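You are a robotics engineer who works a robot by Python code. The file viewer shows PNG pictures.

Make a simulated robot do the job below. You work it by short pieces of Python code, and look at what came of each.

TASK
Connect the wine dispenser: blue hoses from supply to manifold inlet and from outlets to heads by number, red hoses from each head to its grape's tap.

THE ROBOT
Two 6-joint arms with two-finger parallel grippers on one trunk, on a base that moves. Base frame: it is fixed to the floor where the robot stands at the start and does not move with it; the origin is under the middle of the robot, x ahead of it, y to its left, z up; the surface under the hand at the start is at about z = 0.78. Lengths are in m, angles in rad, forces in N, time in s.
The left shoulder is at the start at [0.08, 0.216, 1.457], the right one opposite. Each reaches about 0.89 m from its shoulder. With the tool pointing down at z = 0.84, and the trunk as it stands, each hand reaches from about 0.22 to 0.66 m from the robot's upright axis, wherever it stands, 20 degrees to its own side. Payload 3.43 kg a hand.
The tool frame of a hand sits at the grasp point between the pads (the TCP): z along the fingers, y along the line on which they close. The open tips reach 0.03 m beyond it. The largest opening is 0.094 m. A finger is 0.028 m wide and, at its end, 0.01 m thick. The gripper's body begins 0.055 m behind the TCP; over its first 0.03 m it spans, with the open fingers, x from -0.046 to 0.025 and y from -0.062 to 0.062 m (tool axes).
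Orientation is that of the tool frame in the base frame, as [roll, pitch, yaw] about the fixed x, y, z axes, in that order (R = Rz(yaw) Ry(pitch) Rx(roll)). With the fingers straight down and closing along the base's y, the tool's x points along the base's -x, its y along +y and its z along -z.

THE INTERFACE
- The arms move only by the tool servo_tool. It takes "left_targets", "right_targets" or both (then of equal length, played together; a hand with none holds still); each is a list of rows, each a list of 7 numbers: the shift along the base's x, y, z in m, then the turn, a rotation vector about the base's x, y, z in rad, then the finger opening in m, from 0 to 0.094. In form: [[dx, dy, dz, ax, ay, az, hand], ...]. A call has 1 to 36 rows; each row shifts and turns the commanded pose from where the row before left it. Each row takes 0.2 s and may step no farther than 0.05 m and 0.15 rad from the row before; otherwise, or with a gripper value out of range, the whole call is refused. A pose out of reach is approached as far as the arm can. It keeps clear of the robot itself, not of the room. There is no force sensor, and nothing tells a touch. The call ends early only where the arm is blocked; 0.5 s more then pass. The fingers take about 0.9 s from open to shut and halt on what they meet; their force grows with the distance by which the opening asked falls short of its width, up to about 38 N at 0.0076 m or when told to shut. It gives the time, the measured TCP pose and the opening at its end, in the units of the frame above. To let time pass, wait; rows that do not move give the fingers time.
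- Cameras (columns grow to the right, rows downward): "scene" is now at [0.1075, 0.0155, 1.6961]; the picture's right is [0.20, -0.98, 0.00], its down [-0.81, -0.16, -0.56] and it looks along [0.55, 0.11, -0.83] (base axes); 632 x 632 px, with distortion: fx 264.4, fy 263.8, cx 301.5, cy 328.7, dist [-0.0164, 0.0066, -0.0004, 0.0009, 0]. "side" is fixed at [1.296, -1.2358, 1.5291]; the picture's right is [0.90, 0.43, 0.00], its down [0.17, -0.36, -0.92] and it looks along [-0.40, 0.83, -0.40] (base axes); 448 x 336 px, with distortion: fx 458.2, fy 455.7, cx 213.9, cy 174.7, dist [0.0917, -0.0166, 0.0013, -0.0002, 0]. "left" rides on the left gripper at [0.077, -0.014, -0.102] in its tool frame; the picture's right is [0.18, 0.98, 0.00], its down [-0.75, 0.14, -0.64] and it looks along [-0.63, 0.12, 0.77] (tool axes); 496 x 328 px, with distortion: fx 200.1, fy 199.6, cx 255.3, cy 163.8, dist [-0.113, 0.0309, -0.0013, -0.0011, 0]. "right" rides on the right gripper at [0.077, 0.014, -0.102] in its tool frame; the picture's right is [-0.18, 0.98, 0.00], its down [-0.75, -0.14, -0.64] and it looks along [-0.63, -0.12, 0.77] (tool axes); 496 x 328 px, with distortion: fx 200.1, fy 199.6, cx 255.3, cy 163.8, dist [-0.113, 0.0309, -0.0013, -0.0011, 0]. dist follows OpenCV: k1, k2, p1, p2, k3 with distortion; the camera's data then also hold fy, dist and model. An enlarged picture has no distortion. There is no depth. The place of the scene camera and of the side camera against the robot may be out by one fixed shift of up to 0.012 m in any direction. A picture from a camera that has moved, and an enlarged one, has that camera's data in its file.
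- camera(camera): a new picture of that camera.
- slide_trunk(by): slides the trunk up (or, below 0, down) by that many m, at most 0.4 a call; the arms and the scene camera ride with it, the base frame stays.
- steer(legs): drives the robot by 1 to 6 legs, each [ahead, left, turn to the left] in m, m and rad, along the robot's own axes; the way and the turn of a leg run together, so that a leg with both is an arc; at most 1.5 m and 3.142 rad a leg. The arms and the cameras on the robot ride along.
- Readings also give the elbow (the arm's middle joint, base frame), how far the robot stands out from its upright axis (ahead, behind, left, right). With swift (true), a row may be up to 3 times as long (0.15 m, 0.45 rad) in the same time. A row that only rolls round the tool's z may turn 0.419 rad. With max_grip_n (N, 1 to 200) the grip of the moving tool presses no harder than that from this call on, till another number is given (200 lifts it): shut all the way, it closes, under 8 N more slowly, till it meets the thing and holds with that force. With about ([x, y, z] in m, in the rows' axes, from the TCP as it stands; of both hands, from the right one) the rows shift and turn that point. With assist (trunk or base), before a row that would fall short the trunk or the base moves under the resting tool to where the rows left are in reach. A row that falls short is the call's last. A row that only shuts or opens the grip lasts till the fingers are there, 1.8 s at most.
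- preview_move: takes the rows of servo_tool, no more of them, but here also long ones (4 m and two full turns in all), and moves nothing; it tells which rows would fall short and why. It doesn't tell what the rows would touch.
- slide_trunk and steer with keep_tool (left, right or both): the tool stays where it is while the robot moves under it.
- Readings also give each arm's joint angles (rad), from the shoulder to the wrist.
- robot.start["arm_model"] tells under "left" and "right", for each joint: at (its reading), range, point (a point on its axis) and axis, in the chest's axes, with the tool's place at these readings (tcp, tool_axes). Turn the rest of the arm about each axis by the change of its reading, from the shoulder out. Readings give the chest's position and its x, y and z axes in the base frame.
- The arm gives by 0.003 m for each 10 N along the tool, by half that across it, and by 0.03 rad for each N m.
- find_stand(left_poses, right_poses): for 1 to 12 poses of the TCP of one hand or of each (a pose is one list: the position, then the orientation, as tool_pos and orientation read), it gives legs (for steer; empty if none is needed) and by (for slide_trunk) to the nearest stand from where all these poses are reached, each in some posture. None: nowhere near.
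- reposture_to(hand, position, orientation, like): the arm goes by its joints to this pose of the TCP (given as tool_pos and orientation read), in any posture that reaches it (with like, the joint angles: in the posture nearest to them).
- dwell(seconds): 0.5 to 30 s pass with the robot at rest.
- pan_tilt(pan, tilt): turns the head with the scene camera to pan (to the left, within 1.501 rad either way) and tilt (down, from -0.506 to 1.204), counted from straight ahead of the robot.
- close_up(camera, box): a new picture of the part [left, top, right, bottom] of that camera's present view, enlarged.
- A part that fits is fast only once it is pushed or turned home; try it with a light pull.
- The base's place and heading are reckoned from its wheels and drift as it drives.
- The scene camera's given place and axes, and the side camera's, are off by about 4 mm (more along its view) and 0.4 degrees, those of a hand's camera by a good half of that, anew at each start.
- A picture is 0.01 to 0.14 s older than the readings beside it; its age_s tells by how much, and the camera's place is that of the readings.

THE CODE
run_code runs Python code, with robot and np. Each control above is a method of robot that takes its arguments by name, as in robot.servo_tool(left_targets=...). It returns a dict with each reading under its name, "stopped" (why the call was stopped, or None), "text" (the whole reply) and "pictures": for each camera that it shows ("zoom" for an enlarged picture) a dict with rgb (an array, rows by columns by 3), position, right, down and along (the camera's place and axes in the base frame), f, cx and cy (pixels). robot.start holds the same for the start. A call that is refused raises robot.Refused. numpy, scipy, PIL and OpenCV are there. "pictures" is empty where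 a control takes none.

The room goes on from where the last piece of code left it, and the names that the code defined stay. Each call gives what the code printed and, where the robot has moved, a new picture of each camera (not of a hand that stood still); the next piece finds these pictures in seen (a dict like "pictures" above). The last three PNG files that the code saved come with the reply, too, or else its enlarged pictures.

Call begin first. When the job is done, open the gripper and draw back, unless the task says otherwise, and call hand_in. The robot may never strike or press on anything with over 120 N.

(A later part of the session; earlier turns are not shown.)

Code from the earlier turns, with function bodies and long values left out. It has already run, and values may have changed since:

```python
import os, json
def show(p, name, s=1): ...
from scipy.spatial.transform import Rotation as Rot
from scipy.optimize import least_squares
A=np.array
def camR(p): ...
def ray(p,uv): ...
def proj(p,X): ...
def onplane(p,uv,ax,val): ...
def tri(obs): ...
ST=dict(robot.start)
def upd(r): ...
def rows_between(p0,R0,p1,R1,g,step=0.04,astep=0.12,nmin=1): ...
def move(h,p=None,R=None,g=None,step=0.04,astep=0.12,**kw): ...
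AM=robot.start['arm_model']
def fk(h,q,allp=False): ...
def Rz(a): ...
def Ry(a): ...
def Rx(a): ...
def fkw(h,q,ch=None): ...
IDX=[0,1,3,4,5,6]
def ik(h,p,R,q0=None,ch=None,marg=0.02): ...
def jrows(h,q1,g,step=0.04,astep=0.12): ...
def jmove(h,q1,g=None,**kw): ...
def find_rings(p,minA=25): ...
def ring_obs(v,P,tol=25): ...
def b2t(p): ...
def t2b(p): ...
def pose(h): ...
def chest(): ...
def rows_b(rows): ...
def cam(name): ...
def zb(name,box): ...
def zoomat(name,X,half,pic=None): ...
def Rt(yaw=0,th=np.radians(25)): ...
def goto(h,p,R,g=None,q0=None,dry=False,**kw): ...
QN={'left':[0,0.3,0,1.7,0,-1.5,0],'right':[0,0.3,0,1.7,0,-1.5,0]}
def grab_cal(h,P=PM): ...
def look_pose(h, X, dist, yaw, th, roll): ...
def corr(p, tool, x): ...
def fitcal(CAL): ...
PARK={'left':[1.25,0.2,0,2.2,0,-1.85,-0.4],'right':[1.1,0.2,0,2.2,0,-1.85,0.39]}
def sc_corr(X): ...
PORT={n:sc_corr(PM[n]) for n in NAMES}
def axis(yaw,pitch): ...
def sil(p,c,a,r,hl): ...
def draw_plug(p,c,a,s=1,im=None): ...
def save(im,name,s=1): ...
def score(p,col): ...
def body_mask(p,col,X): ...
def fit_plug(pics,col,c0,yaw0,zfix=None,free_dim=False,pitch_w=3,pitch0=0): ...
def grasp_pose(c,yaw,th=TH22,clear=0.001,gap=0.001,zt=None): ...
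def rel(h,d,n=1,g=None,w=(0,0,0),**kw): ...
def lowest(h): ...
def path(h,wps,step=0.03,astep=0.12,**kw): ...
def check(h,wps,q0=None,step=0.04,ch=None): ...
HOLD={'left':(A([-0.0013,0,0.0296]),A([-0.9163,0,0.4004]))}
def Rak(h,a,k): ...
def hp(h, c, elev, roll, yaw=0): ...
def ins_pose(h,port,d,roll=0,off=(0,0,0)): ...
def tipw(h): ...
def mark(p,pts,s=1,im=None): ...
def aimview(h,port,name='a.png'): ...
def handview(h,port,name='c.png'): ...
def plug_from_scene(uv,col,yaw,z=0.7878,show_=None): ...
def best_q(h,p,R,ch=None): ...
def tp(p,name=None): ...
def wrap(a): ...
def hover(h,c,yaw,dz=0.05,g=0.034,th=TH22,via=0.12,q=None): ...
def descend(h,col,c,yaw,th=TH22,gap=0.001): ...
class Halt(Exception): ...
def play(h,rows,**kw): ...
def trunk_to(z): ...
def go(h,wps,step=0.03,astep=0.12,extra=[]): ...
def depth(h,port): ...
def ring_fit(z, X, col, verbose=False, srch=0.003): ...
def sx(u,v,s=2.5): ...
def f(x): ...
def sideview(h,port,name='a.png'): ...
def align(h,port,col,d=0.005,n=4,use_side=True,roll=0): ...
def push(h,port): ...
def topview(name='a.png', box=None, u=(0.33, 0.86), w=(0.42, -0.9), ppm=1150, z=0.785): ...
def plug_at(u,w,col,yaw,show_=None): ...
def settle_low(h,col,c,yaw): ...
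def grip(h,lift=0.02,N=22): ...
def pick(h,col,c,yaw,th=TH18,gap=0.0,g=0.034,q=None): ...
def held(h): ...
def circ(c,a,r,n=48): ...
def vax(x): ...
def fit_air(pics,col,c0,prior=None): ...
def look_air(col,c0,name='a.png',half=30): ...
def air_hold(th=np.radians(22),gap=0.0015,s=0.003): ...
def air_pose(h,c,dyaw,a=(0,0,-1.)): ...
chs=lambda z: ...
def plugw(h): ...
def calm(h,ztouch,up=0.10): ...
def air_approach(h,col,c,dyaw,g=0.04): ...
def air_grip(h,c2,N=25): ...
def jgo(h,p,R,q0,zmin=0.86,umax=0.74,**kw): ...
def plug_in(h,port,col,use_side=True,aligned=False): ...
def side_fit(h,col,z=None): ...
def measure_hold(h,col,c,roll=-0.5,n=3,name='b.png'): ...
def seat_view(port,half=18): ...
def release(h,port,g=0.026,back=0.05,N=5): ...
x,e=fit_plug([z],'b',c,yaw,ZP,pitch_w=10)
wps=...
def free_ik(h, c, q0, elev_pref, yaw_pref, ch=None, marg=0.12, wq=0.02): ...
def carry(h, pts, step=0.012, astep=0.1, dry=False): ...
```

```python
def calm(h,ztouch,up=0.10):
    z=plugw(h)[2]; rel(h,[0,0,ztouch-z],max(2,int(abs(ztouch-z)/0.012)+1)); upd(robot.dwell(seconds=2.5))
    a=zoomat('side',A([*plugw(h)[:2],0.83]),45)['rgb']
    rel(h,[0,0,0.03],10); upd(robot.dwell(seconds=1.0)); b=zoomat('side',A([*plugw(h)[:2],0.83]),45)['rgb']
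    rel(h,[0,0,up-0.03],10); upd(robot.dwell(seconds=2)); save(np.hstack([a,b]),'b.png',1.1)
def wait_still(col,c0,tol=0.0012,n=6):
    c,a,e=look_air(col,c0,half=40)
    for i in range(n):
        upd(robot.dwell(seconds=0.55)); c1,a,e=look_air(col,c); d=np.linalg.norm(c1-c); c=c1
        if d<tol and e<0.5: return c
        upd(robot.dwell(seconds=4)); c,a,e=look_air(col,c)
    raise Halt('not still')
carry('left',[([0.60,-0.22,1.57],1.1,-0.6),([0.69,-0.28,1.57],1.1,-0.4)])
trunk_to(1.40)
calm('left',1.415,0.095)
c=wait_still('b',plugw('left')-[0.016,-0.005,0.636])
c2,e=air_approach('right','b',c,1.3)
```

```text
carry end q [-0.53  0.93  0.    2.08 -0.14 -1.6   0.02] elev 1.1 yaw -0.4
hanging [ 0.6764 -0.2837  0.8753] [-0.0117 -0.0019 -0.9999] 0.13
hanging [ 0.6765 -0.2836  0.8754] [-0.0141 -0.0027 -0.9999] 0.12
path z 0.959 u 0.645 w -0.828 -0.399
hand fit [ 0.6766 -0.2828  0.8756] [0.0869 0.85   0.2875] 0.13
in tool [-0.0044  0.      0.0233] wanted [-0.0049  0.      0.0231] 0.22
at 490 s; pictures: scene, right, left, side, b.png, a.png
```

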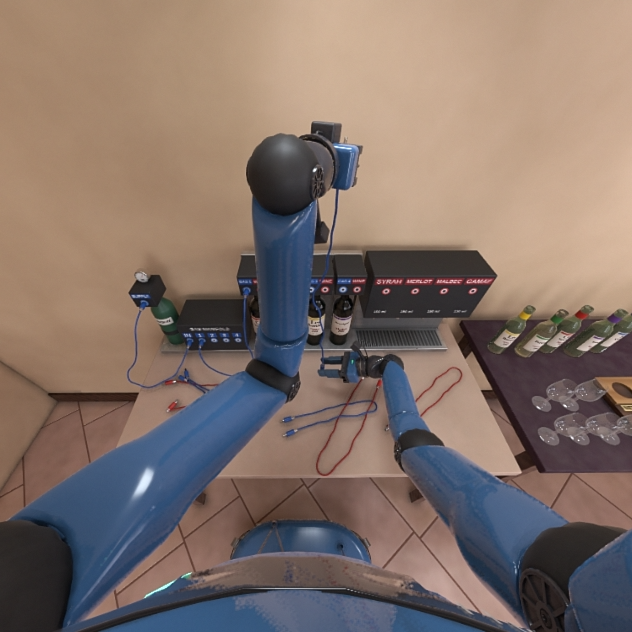

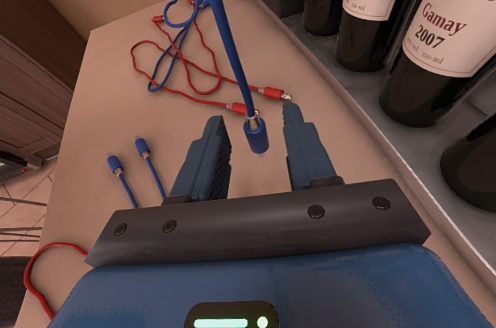

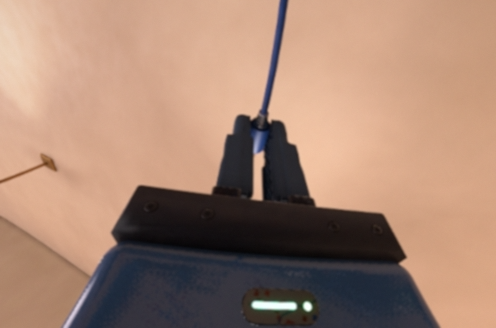

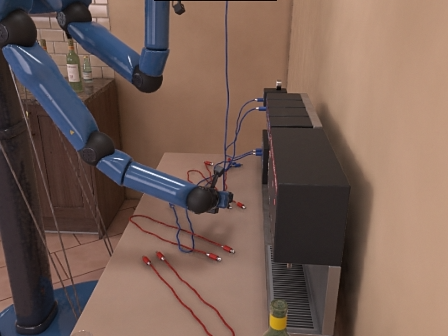

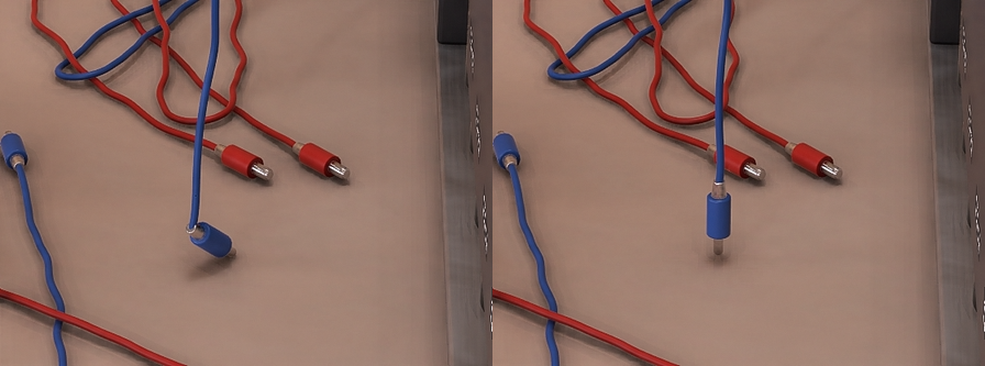

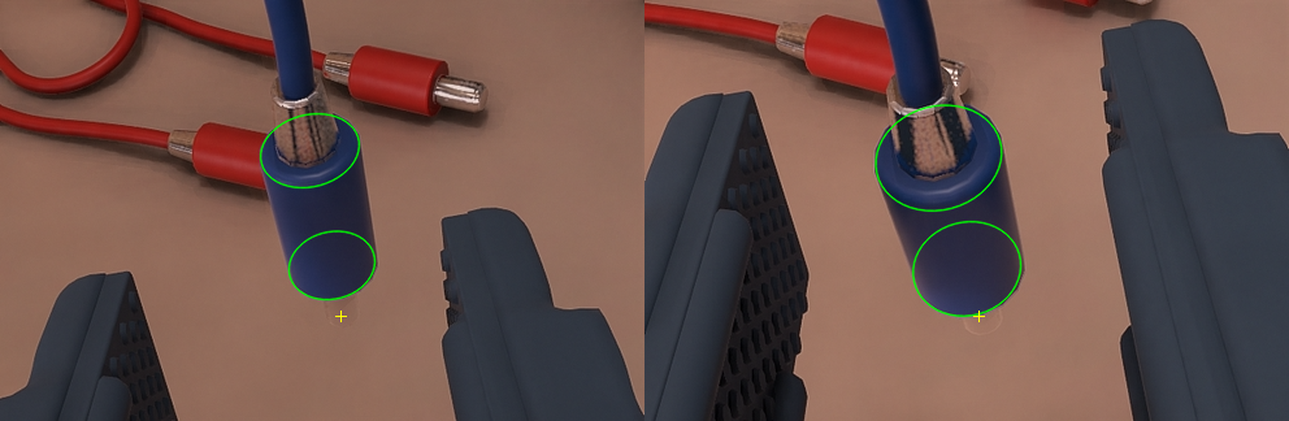

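```python
def both_down(wR,wL):
    carry('left',[([0.68,-0.12,1.36],0.9,-0.1),([0.66,wL-0.06,1.17],0.4,0)],step=0.02)
    go('right',[air_pose('right',[0.66,-0.27,0.96],1.3)],step=0.02)
    jgo('right',*hp('right',[0.66,wR,1.10],0.1,0,0),QN['right'],step=0.02); held('right')
def to_manifold(port):
    w=PORT[port][1]
    go('left',[hp('left',[0.69,w+0.01,1.03],0.1,0,0)],step=0.02)
    trunk_to(1.32)
    go('left',[ins_pose('left',port,0.03,off=(0,0,0.06)),ins_pose('left',port,0.025)],step=0.015,extra=[ins_pose('left',port,-0.03)])
    sf=side_fit('left','b'); print(sf)
    if sf is not None and sf[2]>=12:
        p,R=pose('left'); ct=R.T@(sf[0]-p); at=R.T@sf[1]; ct[1]=0; at[1]=0; print('hold',HOLD['left'],'->',ct,at); HOLD['left']=(ct,at/np.linalg.norm(at))
    go('left',[ins_pose('left',port,0.006)],step=0.01)
air_grip('right',c2)
both_down(-0.22,0.123)
to_manifold('M2')
ok=align('left','M2','b'); print(ok); sideview('left','M2','b.png')
show(zb('scene',[150,270,320,440]),'c.png',1.3)
```

```text
width 0.0137
carry end q [ 0.15  0.41  0.    2.23  0.1  -1.89 -0.07] elev 0.44 yaw 0.0
(array([0.7596, 0.1227, 0.8654]), array([0.999 , 0.0016, 0.0442]), 15, 4)
hold (array([0.0006, 0.    , 0.0291]), array([-0.9538,  0.    ,  0.3004])) -> [-0.0001  0.      0.0272] [-0.9675  0.      0.253 ]
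align 0 move [ 0.41 -1.19  0.14] ring [-0.68  1.53] 38 tilt [ 0.019 -0.001] hold [0.0009 0.     0.0276] (18, 4)
align 1 move [ 0.5  -0.57  0.11] ring [-0.99  0.7 ] 43 tilt [ 0.018 -0.001] hold [0.001  0.     0.0267] (16, 4)
align 2 move [ 0.66  0.89 -0.67] ring [-0.64 -0.22] 49 tilt [ 0.033 -0.001] hold [0.0003 0.     0.0266] (15, 4)
align 3 move [ 0.67  0.93 -0.01] ring [-1.33  0.35] 52 tilt [-0.01   0.007] hold [0.0003 0.     0.027 ] (15, 4)
True
side px/mm 9.41
at 514 s; pictures: scene, right, left, side, b.png, c.png
```

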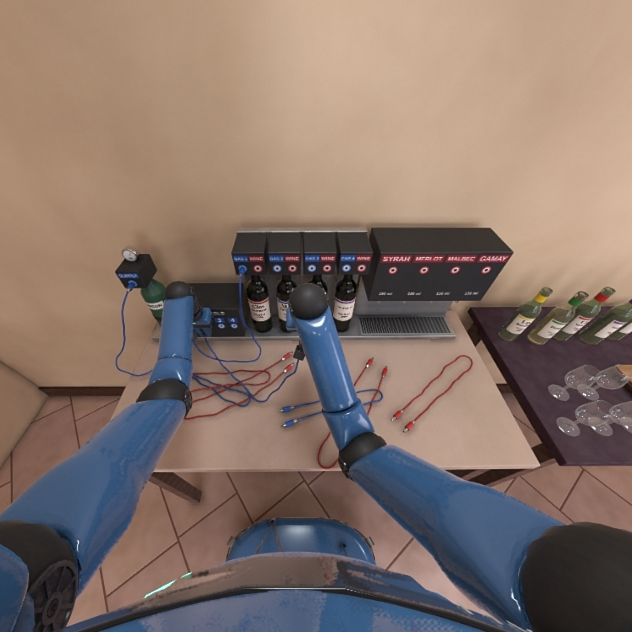

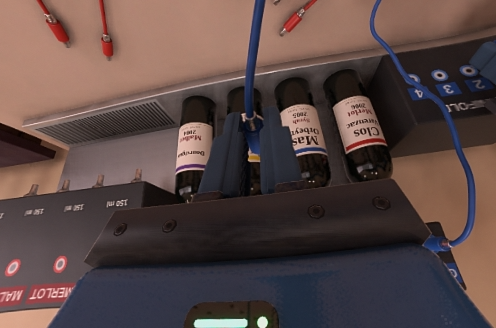

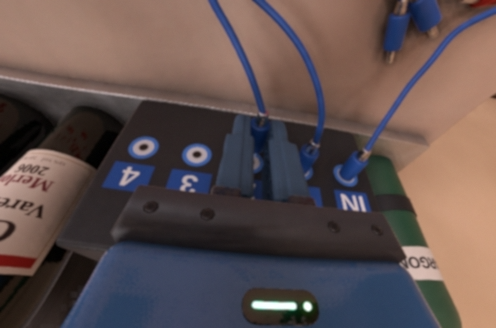

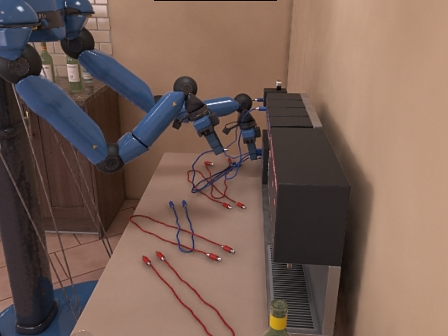

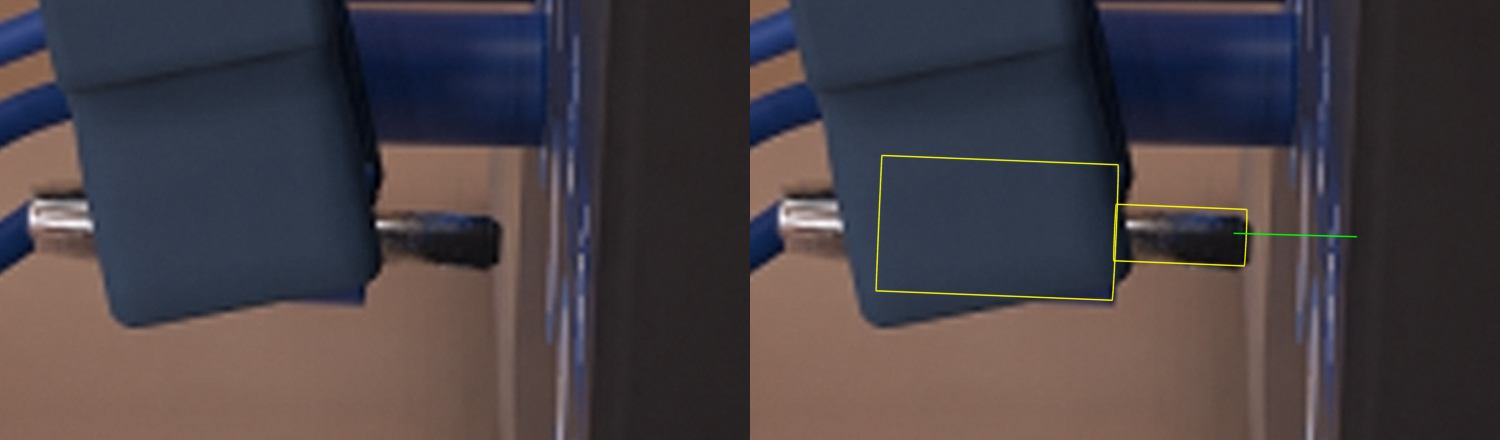

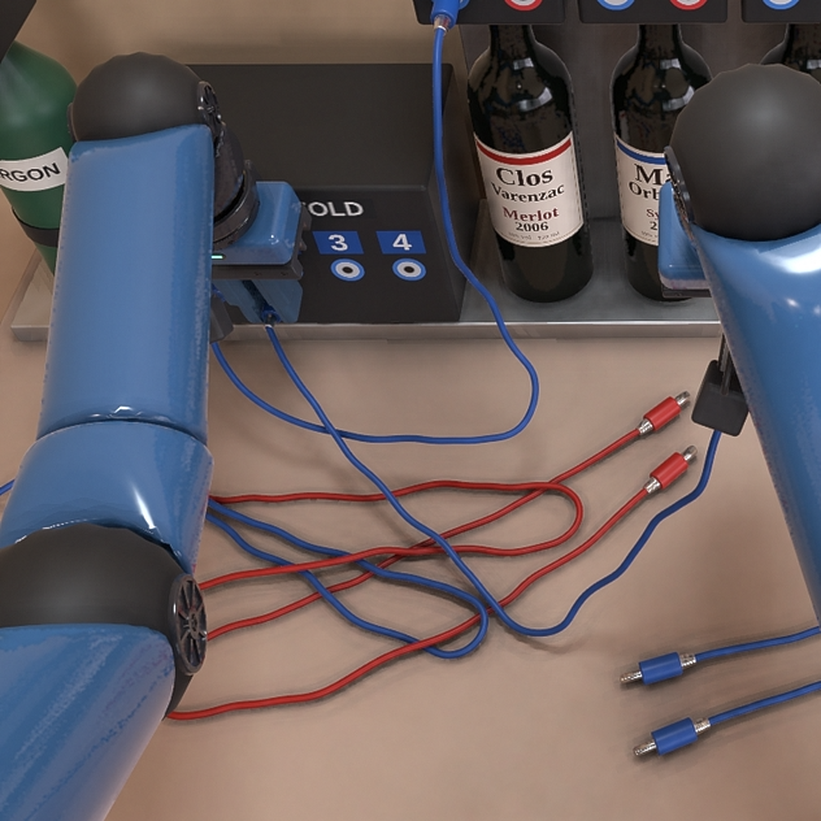

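```python
def align(h,port,col,d=0.005,n=4,use_side=True,tilt=True):
    for it in range(n):
        sf=None
        if use_side:
            sf=side_fit(h,col)
            if sf is None or sf[2]<10: print('side fit poor',sf); sf=None
            else:
                p,R=pose(h); ct=R.T@(sf[0]-p); ct[1]=0; at=HOLD[h][1]
                if tilt and sf[2]>=18: at=(at+R.T@sf[1])/2; at[1]=0; at/=np.linalg.norm(at)
                HOLD[h]=(ct,at)
        t=tipw(h); z=zoomat(h,PORT[port],41); X,k,ex=ring_fit(z,PORT[port],col)
        if X is None or k<15: print('ring fit poor',k); X=PORT[port].copy()
        dl=A([PORT[port][0]-d-t[0],X[1]-t[1],(PORT[port][2] if sf is not None else X[2])-t[2]])
        p,R=pose(h); a=R@HOLD[h][1]; w=np.cross(a,[1.,0,0])
        print('align',it,'move',(dl*1000).round(2),'ring',((X-PORT[port])*1000).round(2)[1:],k,'tilt',w.round(3)[1:],'hold',HOLD[h][0],sf[2:] if sf else '')
        if abs(dl[1])<0.0005 and abs(dl[2])<0.0005 and abs(dl[0])<0.002 and np.linalg.norm(w)<0.03: return True
        if np.abs(dl[1:]).max()>0.006: print('too far off'); return False
        if it==n-1: break
        if np.linalg.norm(w)<0.025: w=np.zeros(3)
        if abs(dl[0])<0.0012: dl[0]=0
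        if np.abs(dl[1:]).max()<0.002: dl[1:]*=0.7
        rel(h,dl-(Rot.from_rotvec(w).apply(t-p)-(t-p)),2,w=w)
    return np.abs(dl[1:]).max()<0.0011
def regrip_home(h,port,from_above=False,roll=0):
    # take a seated plug afresh, push it home
    HOLD[h]=air_hold(gap=0.004,s=0.001); p,R=ins_pose(h,port,-0.0138,roll)
    if from_above: go(h,[(p-R[:,2]*0.05,R)],step=0.02)
    rel(h,[0,0,0],g=0.026); move(h,p,R,step=0.012); move(h,p,R)
    rel(h,[0,0,0],g=0.0,max_grip_n=25); rel(h,[0,0,0],2); held(h); d0=depth(h,port)
    rel(h,[0.008,0,0],4); d1=depth(h,port); rel(h,[-0.008,0,0],3); print('regrip',d0.round(1),'pushed',d1.round(1),'rest',depth(h,port).round(1))
ct,at=HOLD['left']; th=np.arctan2(at[2],-at[0])+0.045; print(np.degrees(th)); HOLD['left']=(ct+[0,0,0.0003],A([-np.cos(th),0,np.sin(th)]))
move('left',*ins_pose('left','M2',0.005))
ok=align('left','M2','b',tilt=False); sideview('left','M2','b.png')
if ok:
    d0=depth('left','M2')[0]; rel('left',[(6-d0)/1000,0,0],5); d=depth('left','M2'); print(d)
    if d[0]>2.8:
        rel('left',[0.009,0,0],4); print(depth('left','M2')); rel('left',[0.004,0,0],2); d=depth('left','M2'); print(d)
        rel('left',[(d[0]-19)/1000,0,0],3); print(depth('left','M2'))
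        save(seat_view('M2',30),'c.png',2)
    else: rel('left',[-0.011,0,0],3)
```

```text
16.3314748805155
align 0 move [-0.12  0.48 -0.69] ring [-0.02  1.18] 40 tilt [-0.002  0.003] hold [0.0006 0.     0.0279] (16, 4)
align 1 move [-0.59 -0.88 -0.59] ring [-0.02  0.92] 35 tilt [-0.004  0.003] hold [-0.      0.      0.0285] (14, 4)
align 2 move [ 0.24 -0.    0.19] ring [ 0.04 -0.42] 41 tilt [-0.004  0.003] hold [-0.0002  0.      0.0271] (16, 4)
side px/mm 9.42
[ 3.8223 -1.0931  0.9412]
[ 8.5653 -0.3238 -0.4278]
[12.0809 -0.5138 -0.2952]
[12.0441 -0.5586 -0.1891]
at 520 s; pictures: scene, left, side, b.png, c.png
```

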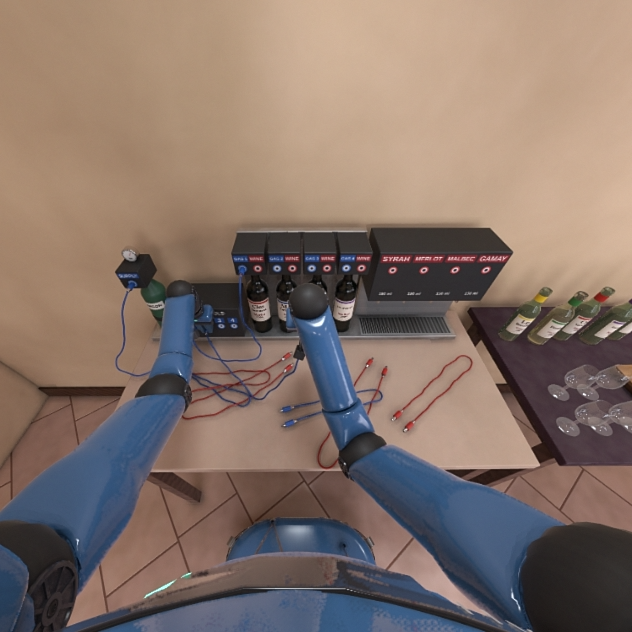

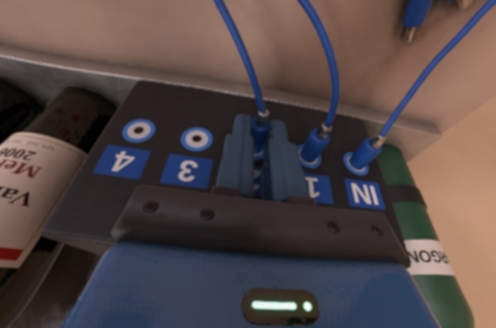

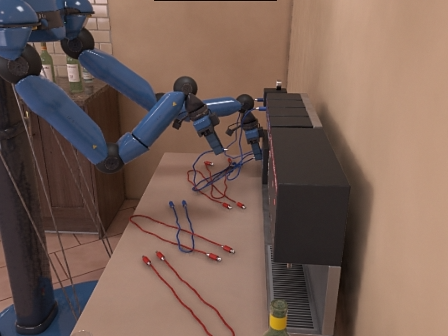

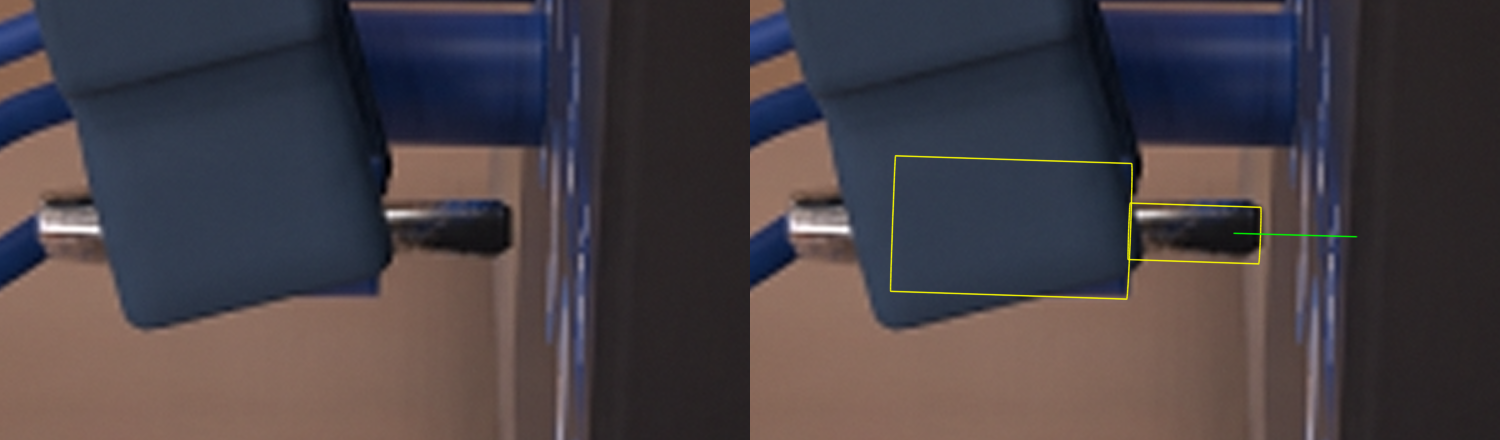

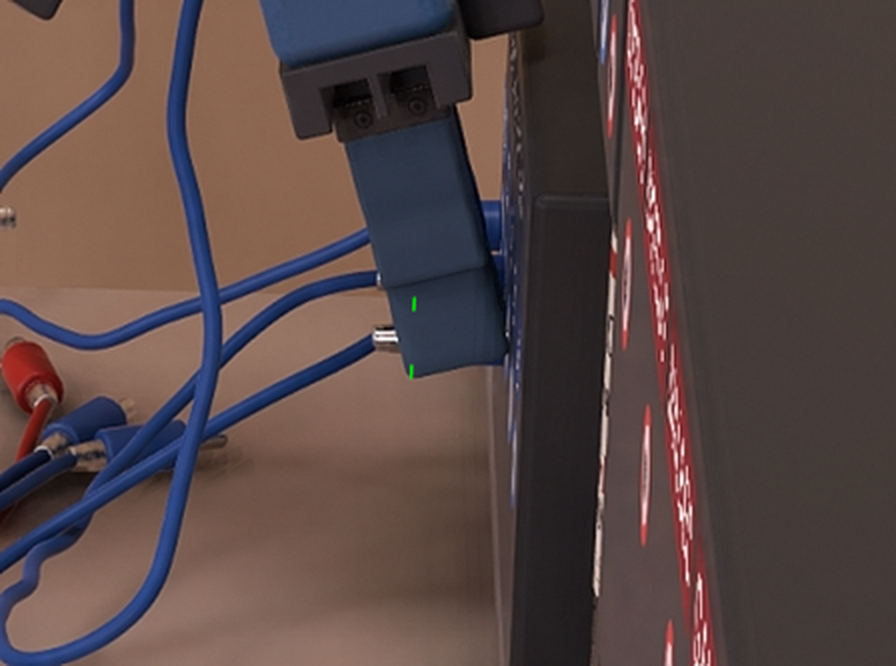

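```python
rel('left',[0,0,0],g=0.026); rel('left',[-0.003,0,0],2); a0=seat_view('M2')
regrip_home('left','M2'); release('left','M2'); os.replace('a.png','b.png')
regrip_home('left','M1',from_above=True); release('left','M1')
```

```text
regrip [14.4 -0.7 -2.1] pushed [16.4 -0.2 -1.1] rest [16.4 -0.2 -1.1]
light pull [15.1  0.2 -0.2] 0.0146
regrip [13.4 -0.7 -0. ] pushed [13.5 -0.4 -0.2] rest [13.5 -0.5 -0. ]
light pull [12.1  0.1 -1. ] 0.0146
at 542 s; pictures: scene, left, side, b.png, a.png
```

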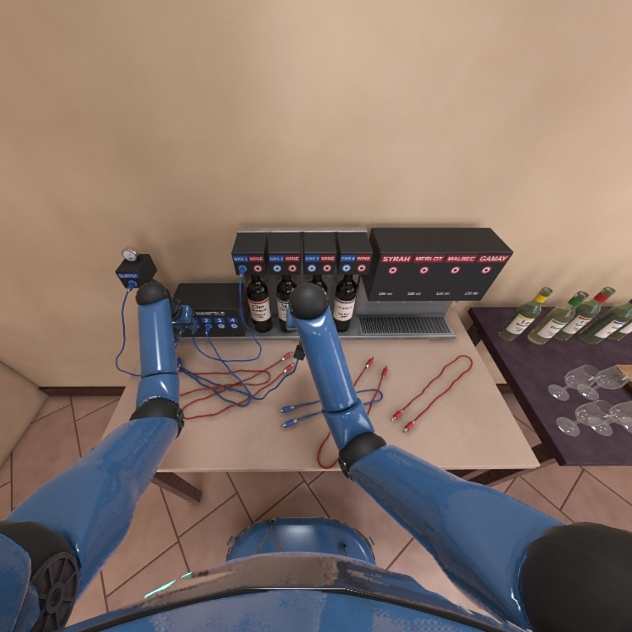

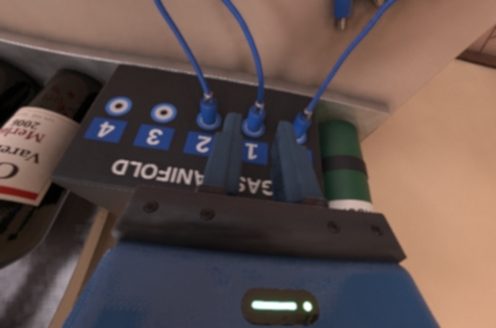

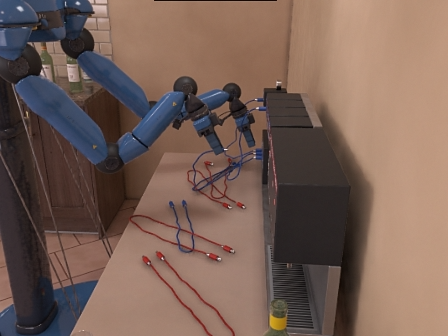

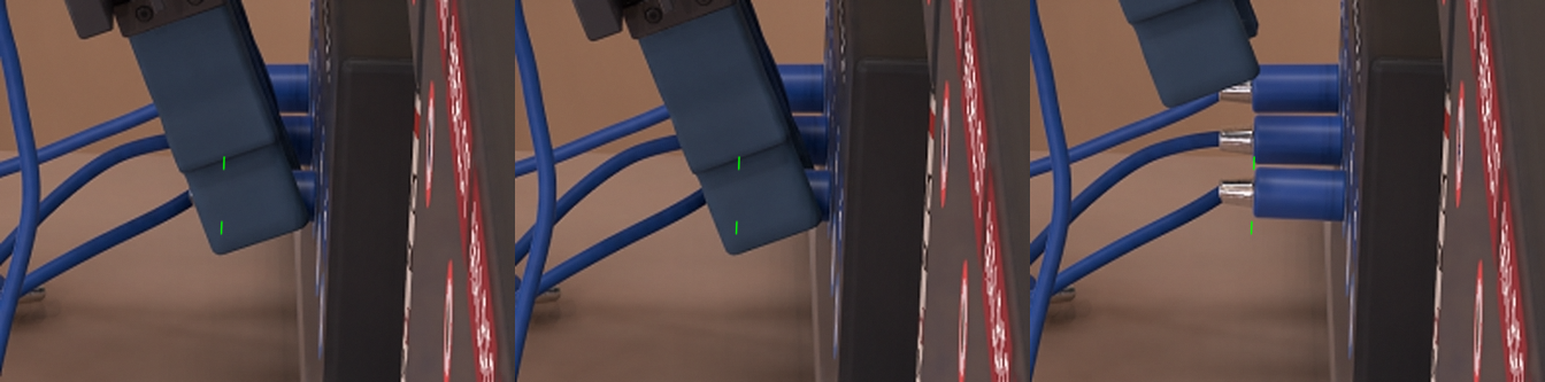

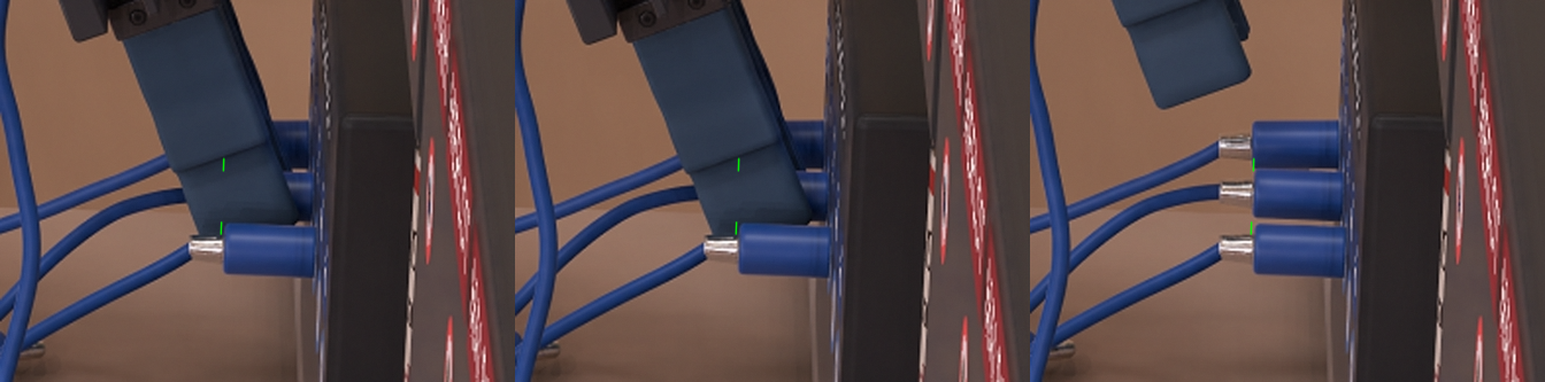

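```python
def to_high(h,port,col,roll=0):
    w=PORT[port][1]; z=PORT[port][2]
    go(h,[hp(h,[0.70,w,z+0.01],0,roll),ins_pose(h,port,0.03,roll),ins_pose(h,port,0.005,roll)],step=0.02,extra=[ins_pose(h,port,-0.03,roll)])
    ok=align(h,port,col,use_side=False); sideview(h,port,'b.png')
    return plug_in(h,port,col,use_side=False,aligned=ok)
go('left',[([0.66,0.15,1.0],Rt(0,0.5))])
trunk_to(1.38)
jmove('left',PARK['left'])
if to_high('right','G2','b',0.2):
    release('right','G2')
    go('right',[([0.64,-0.25,1.2],Rt(0,0.7))])
    trunk_to(1.45)
    jmove('right',PARK['right'])
    TV=topview('c.png')
```

```text
align 0 move [-2.36  0.41 -0.56] ring [0.75 0.78] 35 tilt [0.006 0.005] hold [-0.0044  0.      0.0233] 
align 1 move [ 1.02  0.2  -0.82] ring [0.56 0.79] 38 tilt [0.008 0.005] hold [-0.0044  0.      0.0233] 
align 2 move [ 1.42 -0.68 -0.63] ring [0.14 0.71] 40 tilt [0.006 0.005] hold [-0.0044  0.      0.0233] 
align 3 move [ 0.18 -0.4   0.27] ring [-0.8   0.51] 36 tilt [0.006 0.005] hold [-0.0044  0.      0.0233] 
side px/mm 11.52
6.0: [3.2 1.2 1.1] | 15.0: [8.8 0.6 2.4] | 18.0: [13.2  2.   1.6] | 21.5: [13.2  2.1  1.5] | rest: [13.2  2.1  1.5]
light pull [12.4  1.   0.8] 0.0143
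plan: u=0.86-y/1150, w=0.42-x/1150
at 569 s; pictures: scene, right, left, side, b.png, a.png, c.png
```

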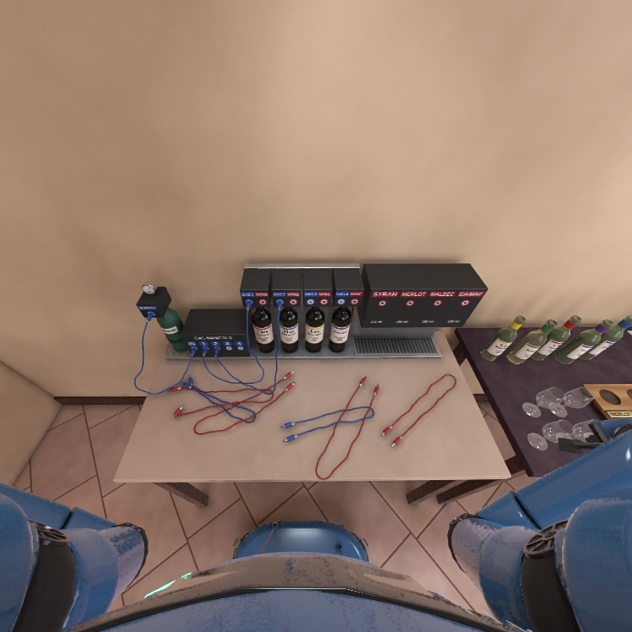

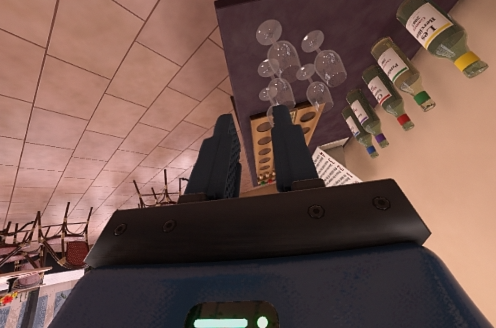

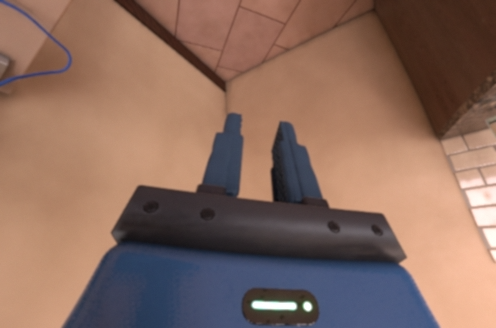

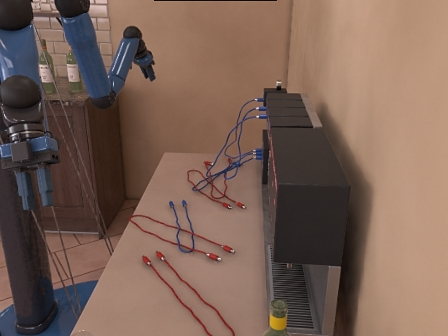

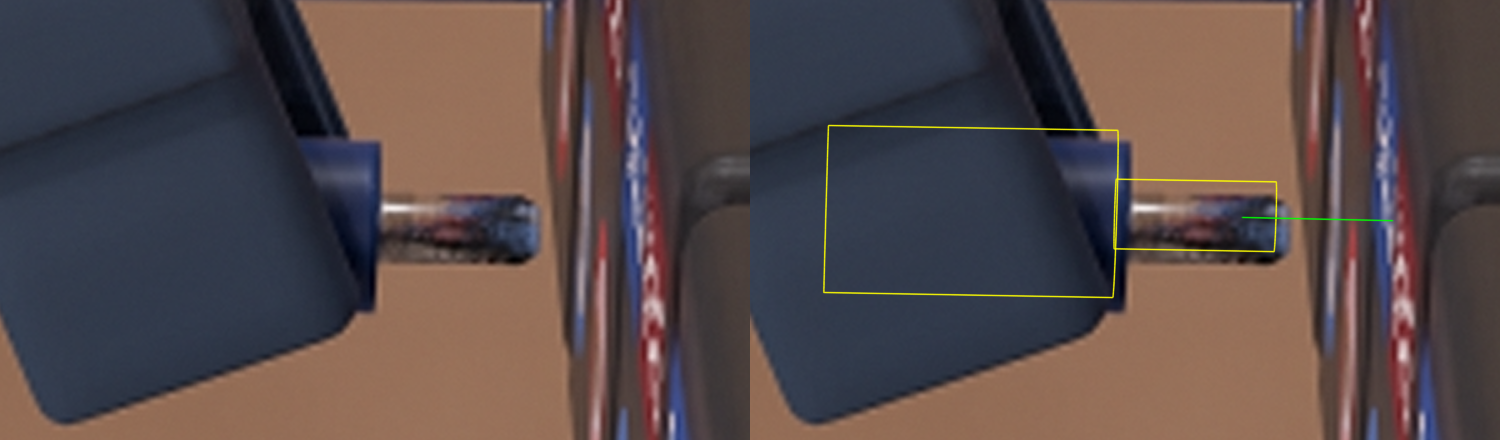

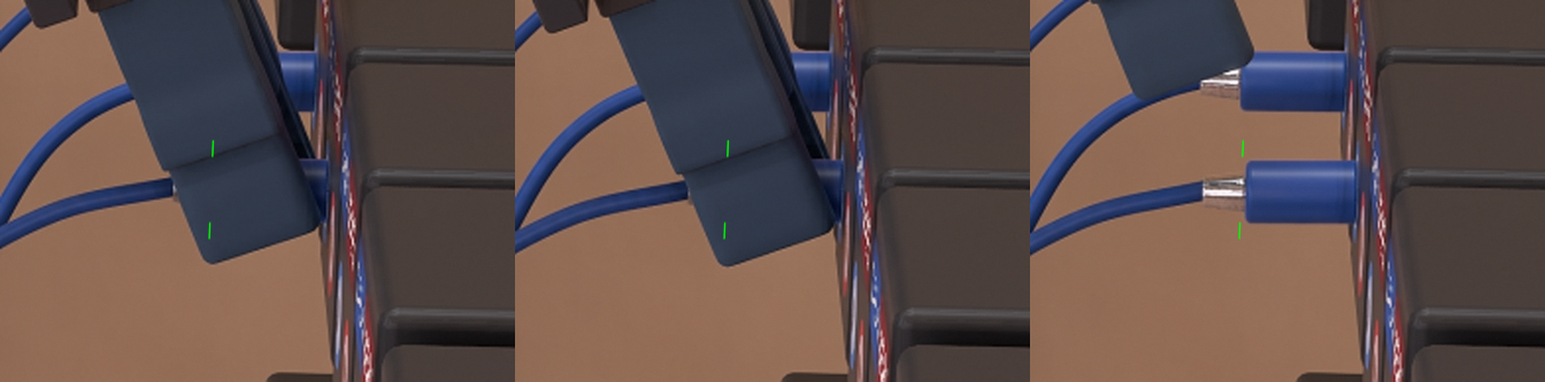

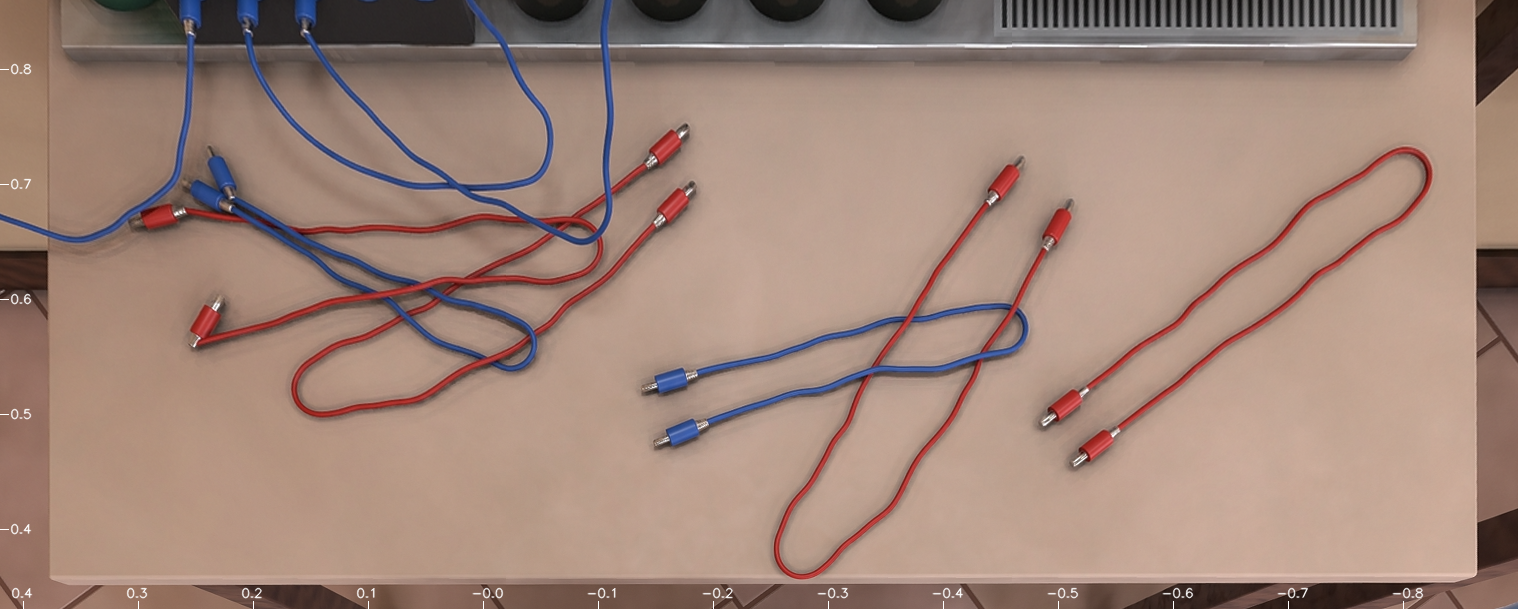

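```python
trunk_to(1.42)
topview('b.png',u=(0.46,0.72),w=(0.25,-0.15),ppm=3000)
Rp=Rt(1.04,0.05); cP=A([0.566,0.036,0.785])
qs=best_q('left',cP+[0,0,0.03],Rp); print(qs)
q,e=ik('left',cP+[0,0,0.10],Rp,qs[0]); print(q,e)
q2,e=ik('left',cP+[-0.06,0,0.16],Rt(1.04,0.3),q); print(q2,e, jrows('left',q2,0.03)[1][::3])
zs=zb('side',[175,160,235,205]); save(mark(zs,[(cP,(255,255,0))],2.5),'c.png')
```

```text
plan: u=0.72-y/3000, w=0.25-x/3000
[array([ 0.0433,  0.1905,  0.    ,  1.3292, -0.0423, -1.4933,  1.0091])]
[ 0.0434  0.1793  0.      1.5638 -0.0426 -1.7165  0.9996] 7.631643420491977e-10
[-0.0776 -0.0278  0.      1.9755 -0.278  -1.8069  1.0427] 7.193087099770707e-10 [[0.2905 0.4452 1.1066]
 [0.382  0.3863 1.0717]
 [0.4518 0.308  1.0378]
 [0.4961 0.2179 1.0051]
 [0.5136 0.1246 0.9741]
 [0.506  0.036  0.945 ]]
at 571 s; pictures: scene, right, left, side, b.png, c.png
```

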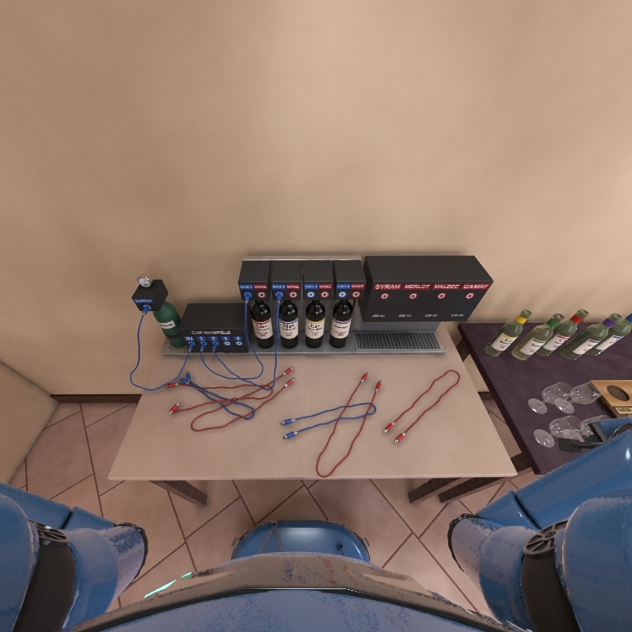

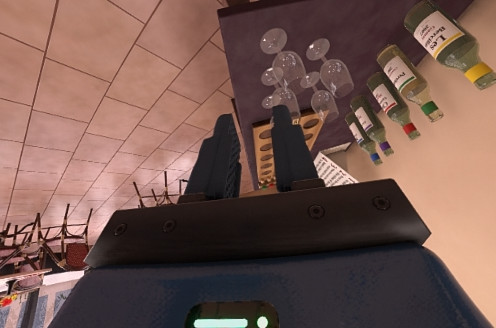

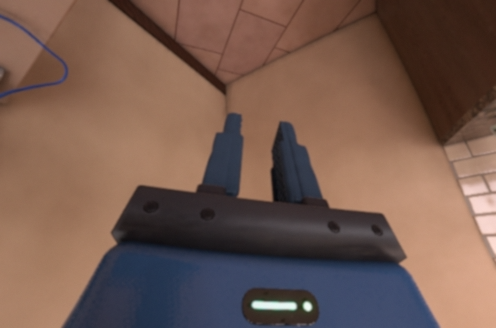

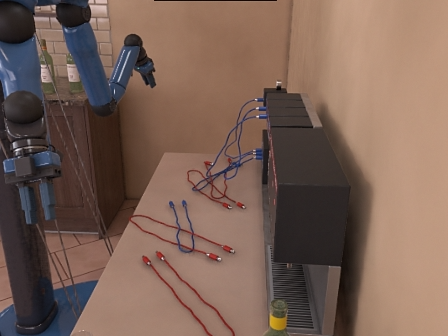

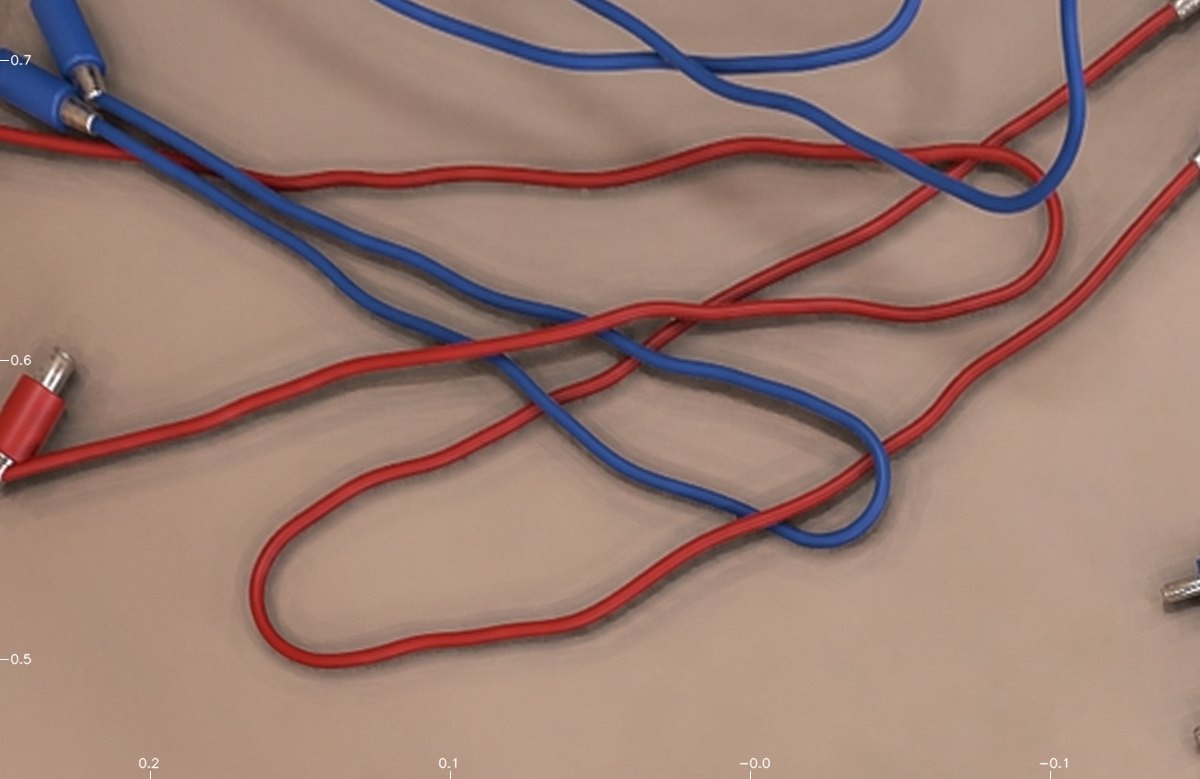

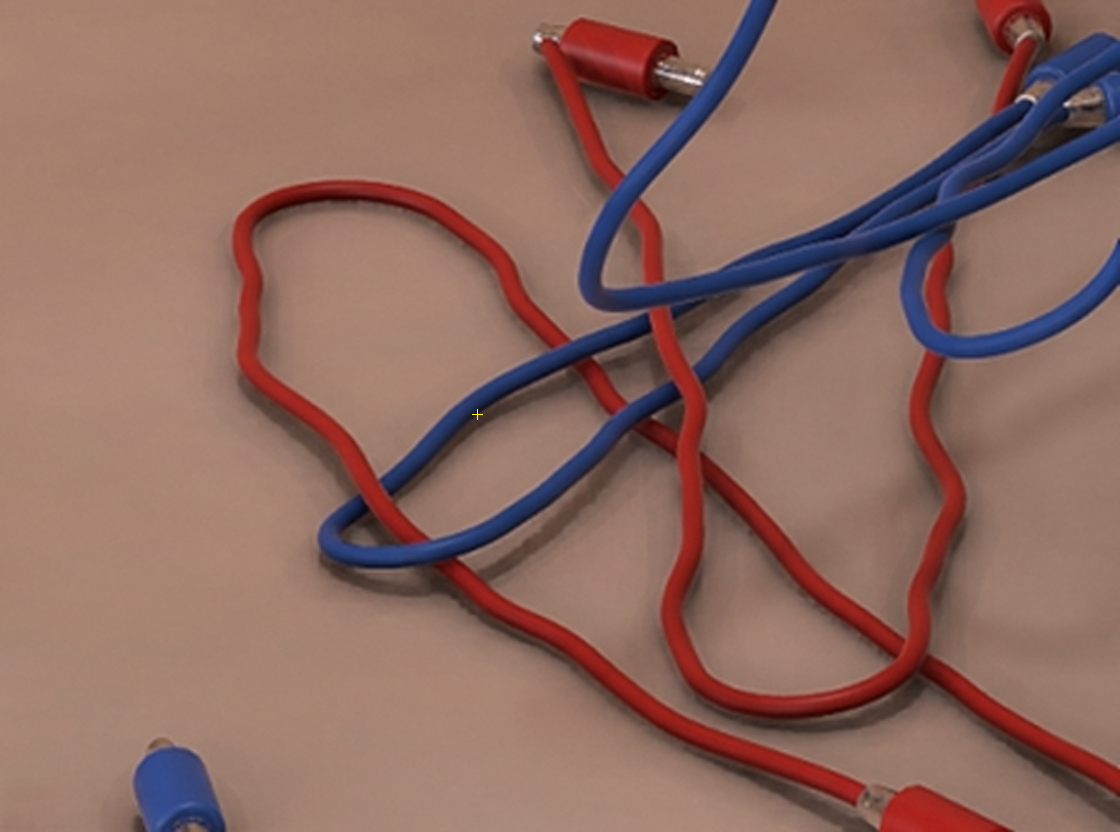

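```python
cP=A([0.562,0.041,0.789]); Rp=Rt(1.04,0.05)
pP=A([cP[0],cP[1],0.7825])-Rp@A([0,0,0.03])
jmove('left',q2,g=0.028); move('left',pP+[0,0,0.05],Rp); move('left',pP,Rp,step=0.012)
z=zoomat('left',cP,70); show(z,'a.png',1.5)
rel('left',[0,0,0],g=0.0,max_grip_n=20); rel('left',[0,0,0],2); print(ST['left_gripper_width'])
rel('left',[-0.01,0,0.03],3); print(ST['left_gripper_width'])
if not 0.002<ST['left_gripper_width']<0.007: raise Halt('pinch')
go('left',[([0.53,0.03,0.95],Rt(0.9,0.3))],step=0.012)
show(zb('side',[130,60,300,220]),'b.png',2)
go('left',[([0.53,0.03,1.08],Rt(0.6,0.6))],step=0.012)
show(zb('side',[130,60,300,220]),'c.png',2)
```

```text
move err left [0.0025 0.     0.0036] 0.006660287699868557 clock: 575.1
left_tool_pos: [0.5161, 0.2364, 0.8659]
left_orientation: [3.137, 0.051, -1.731]
left_gripper_width: 0.0286
left_joint angles: [0.051, 0.169, 0.0, 1.52, -0.045, -1.665, 0.998]
left_elbow: [0.2193, 0.098, 1.0706]
right_tool_pos: [0.6178, -0.6558, 1.1071]
right_orientation: [2.91, 0.501, 
move err left [-0.0036 -0.0002 -0.0013] 0.007780659199225808 clock: 576.5
left_tool_pos: [0.5104, 0.234, 0.811]
left_orientation: [-3.139, 0.045, -1.73]
left_gripper_width: 0.0286
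left_joint angles: [0.052, 0.166, 0.0, 1.354, -0.038, -1.494, 1.005]
left_elbow: [0.2188, 0.0988, 1.0688]
right_tool_pos: [0.6176, -0.6561, 1.107]
right_orientation: [2.91, 0.501, 1
0.0043
0.0043
at 586 s; pictures: scene, left, side, a.png, b.png, c.png
```

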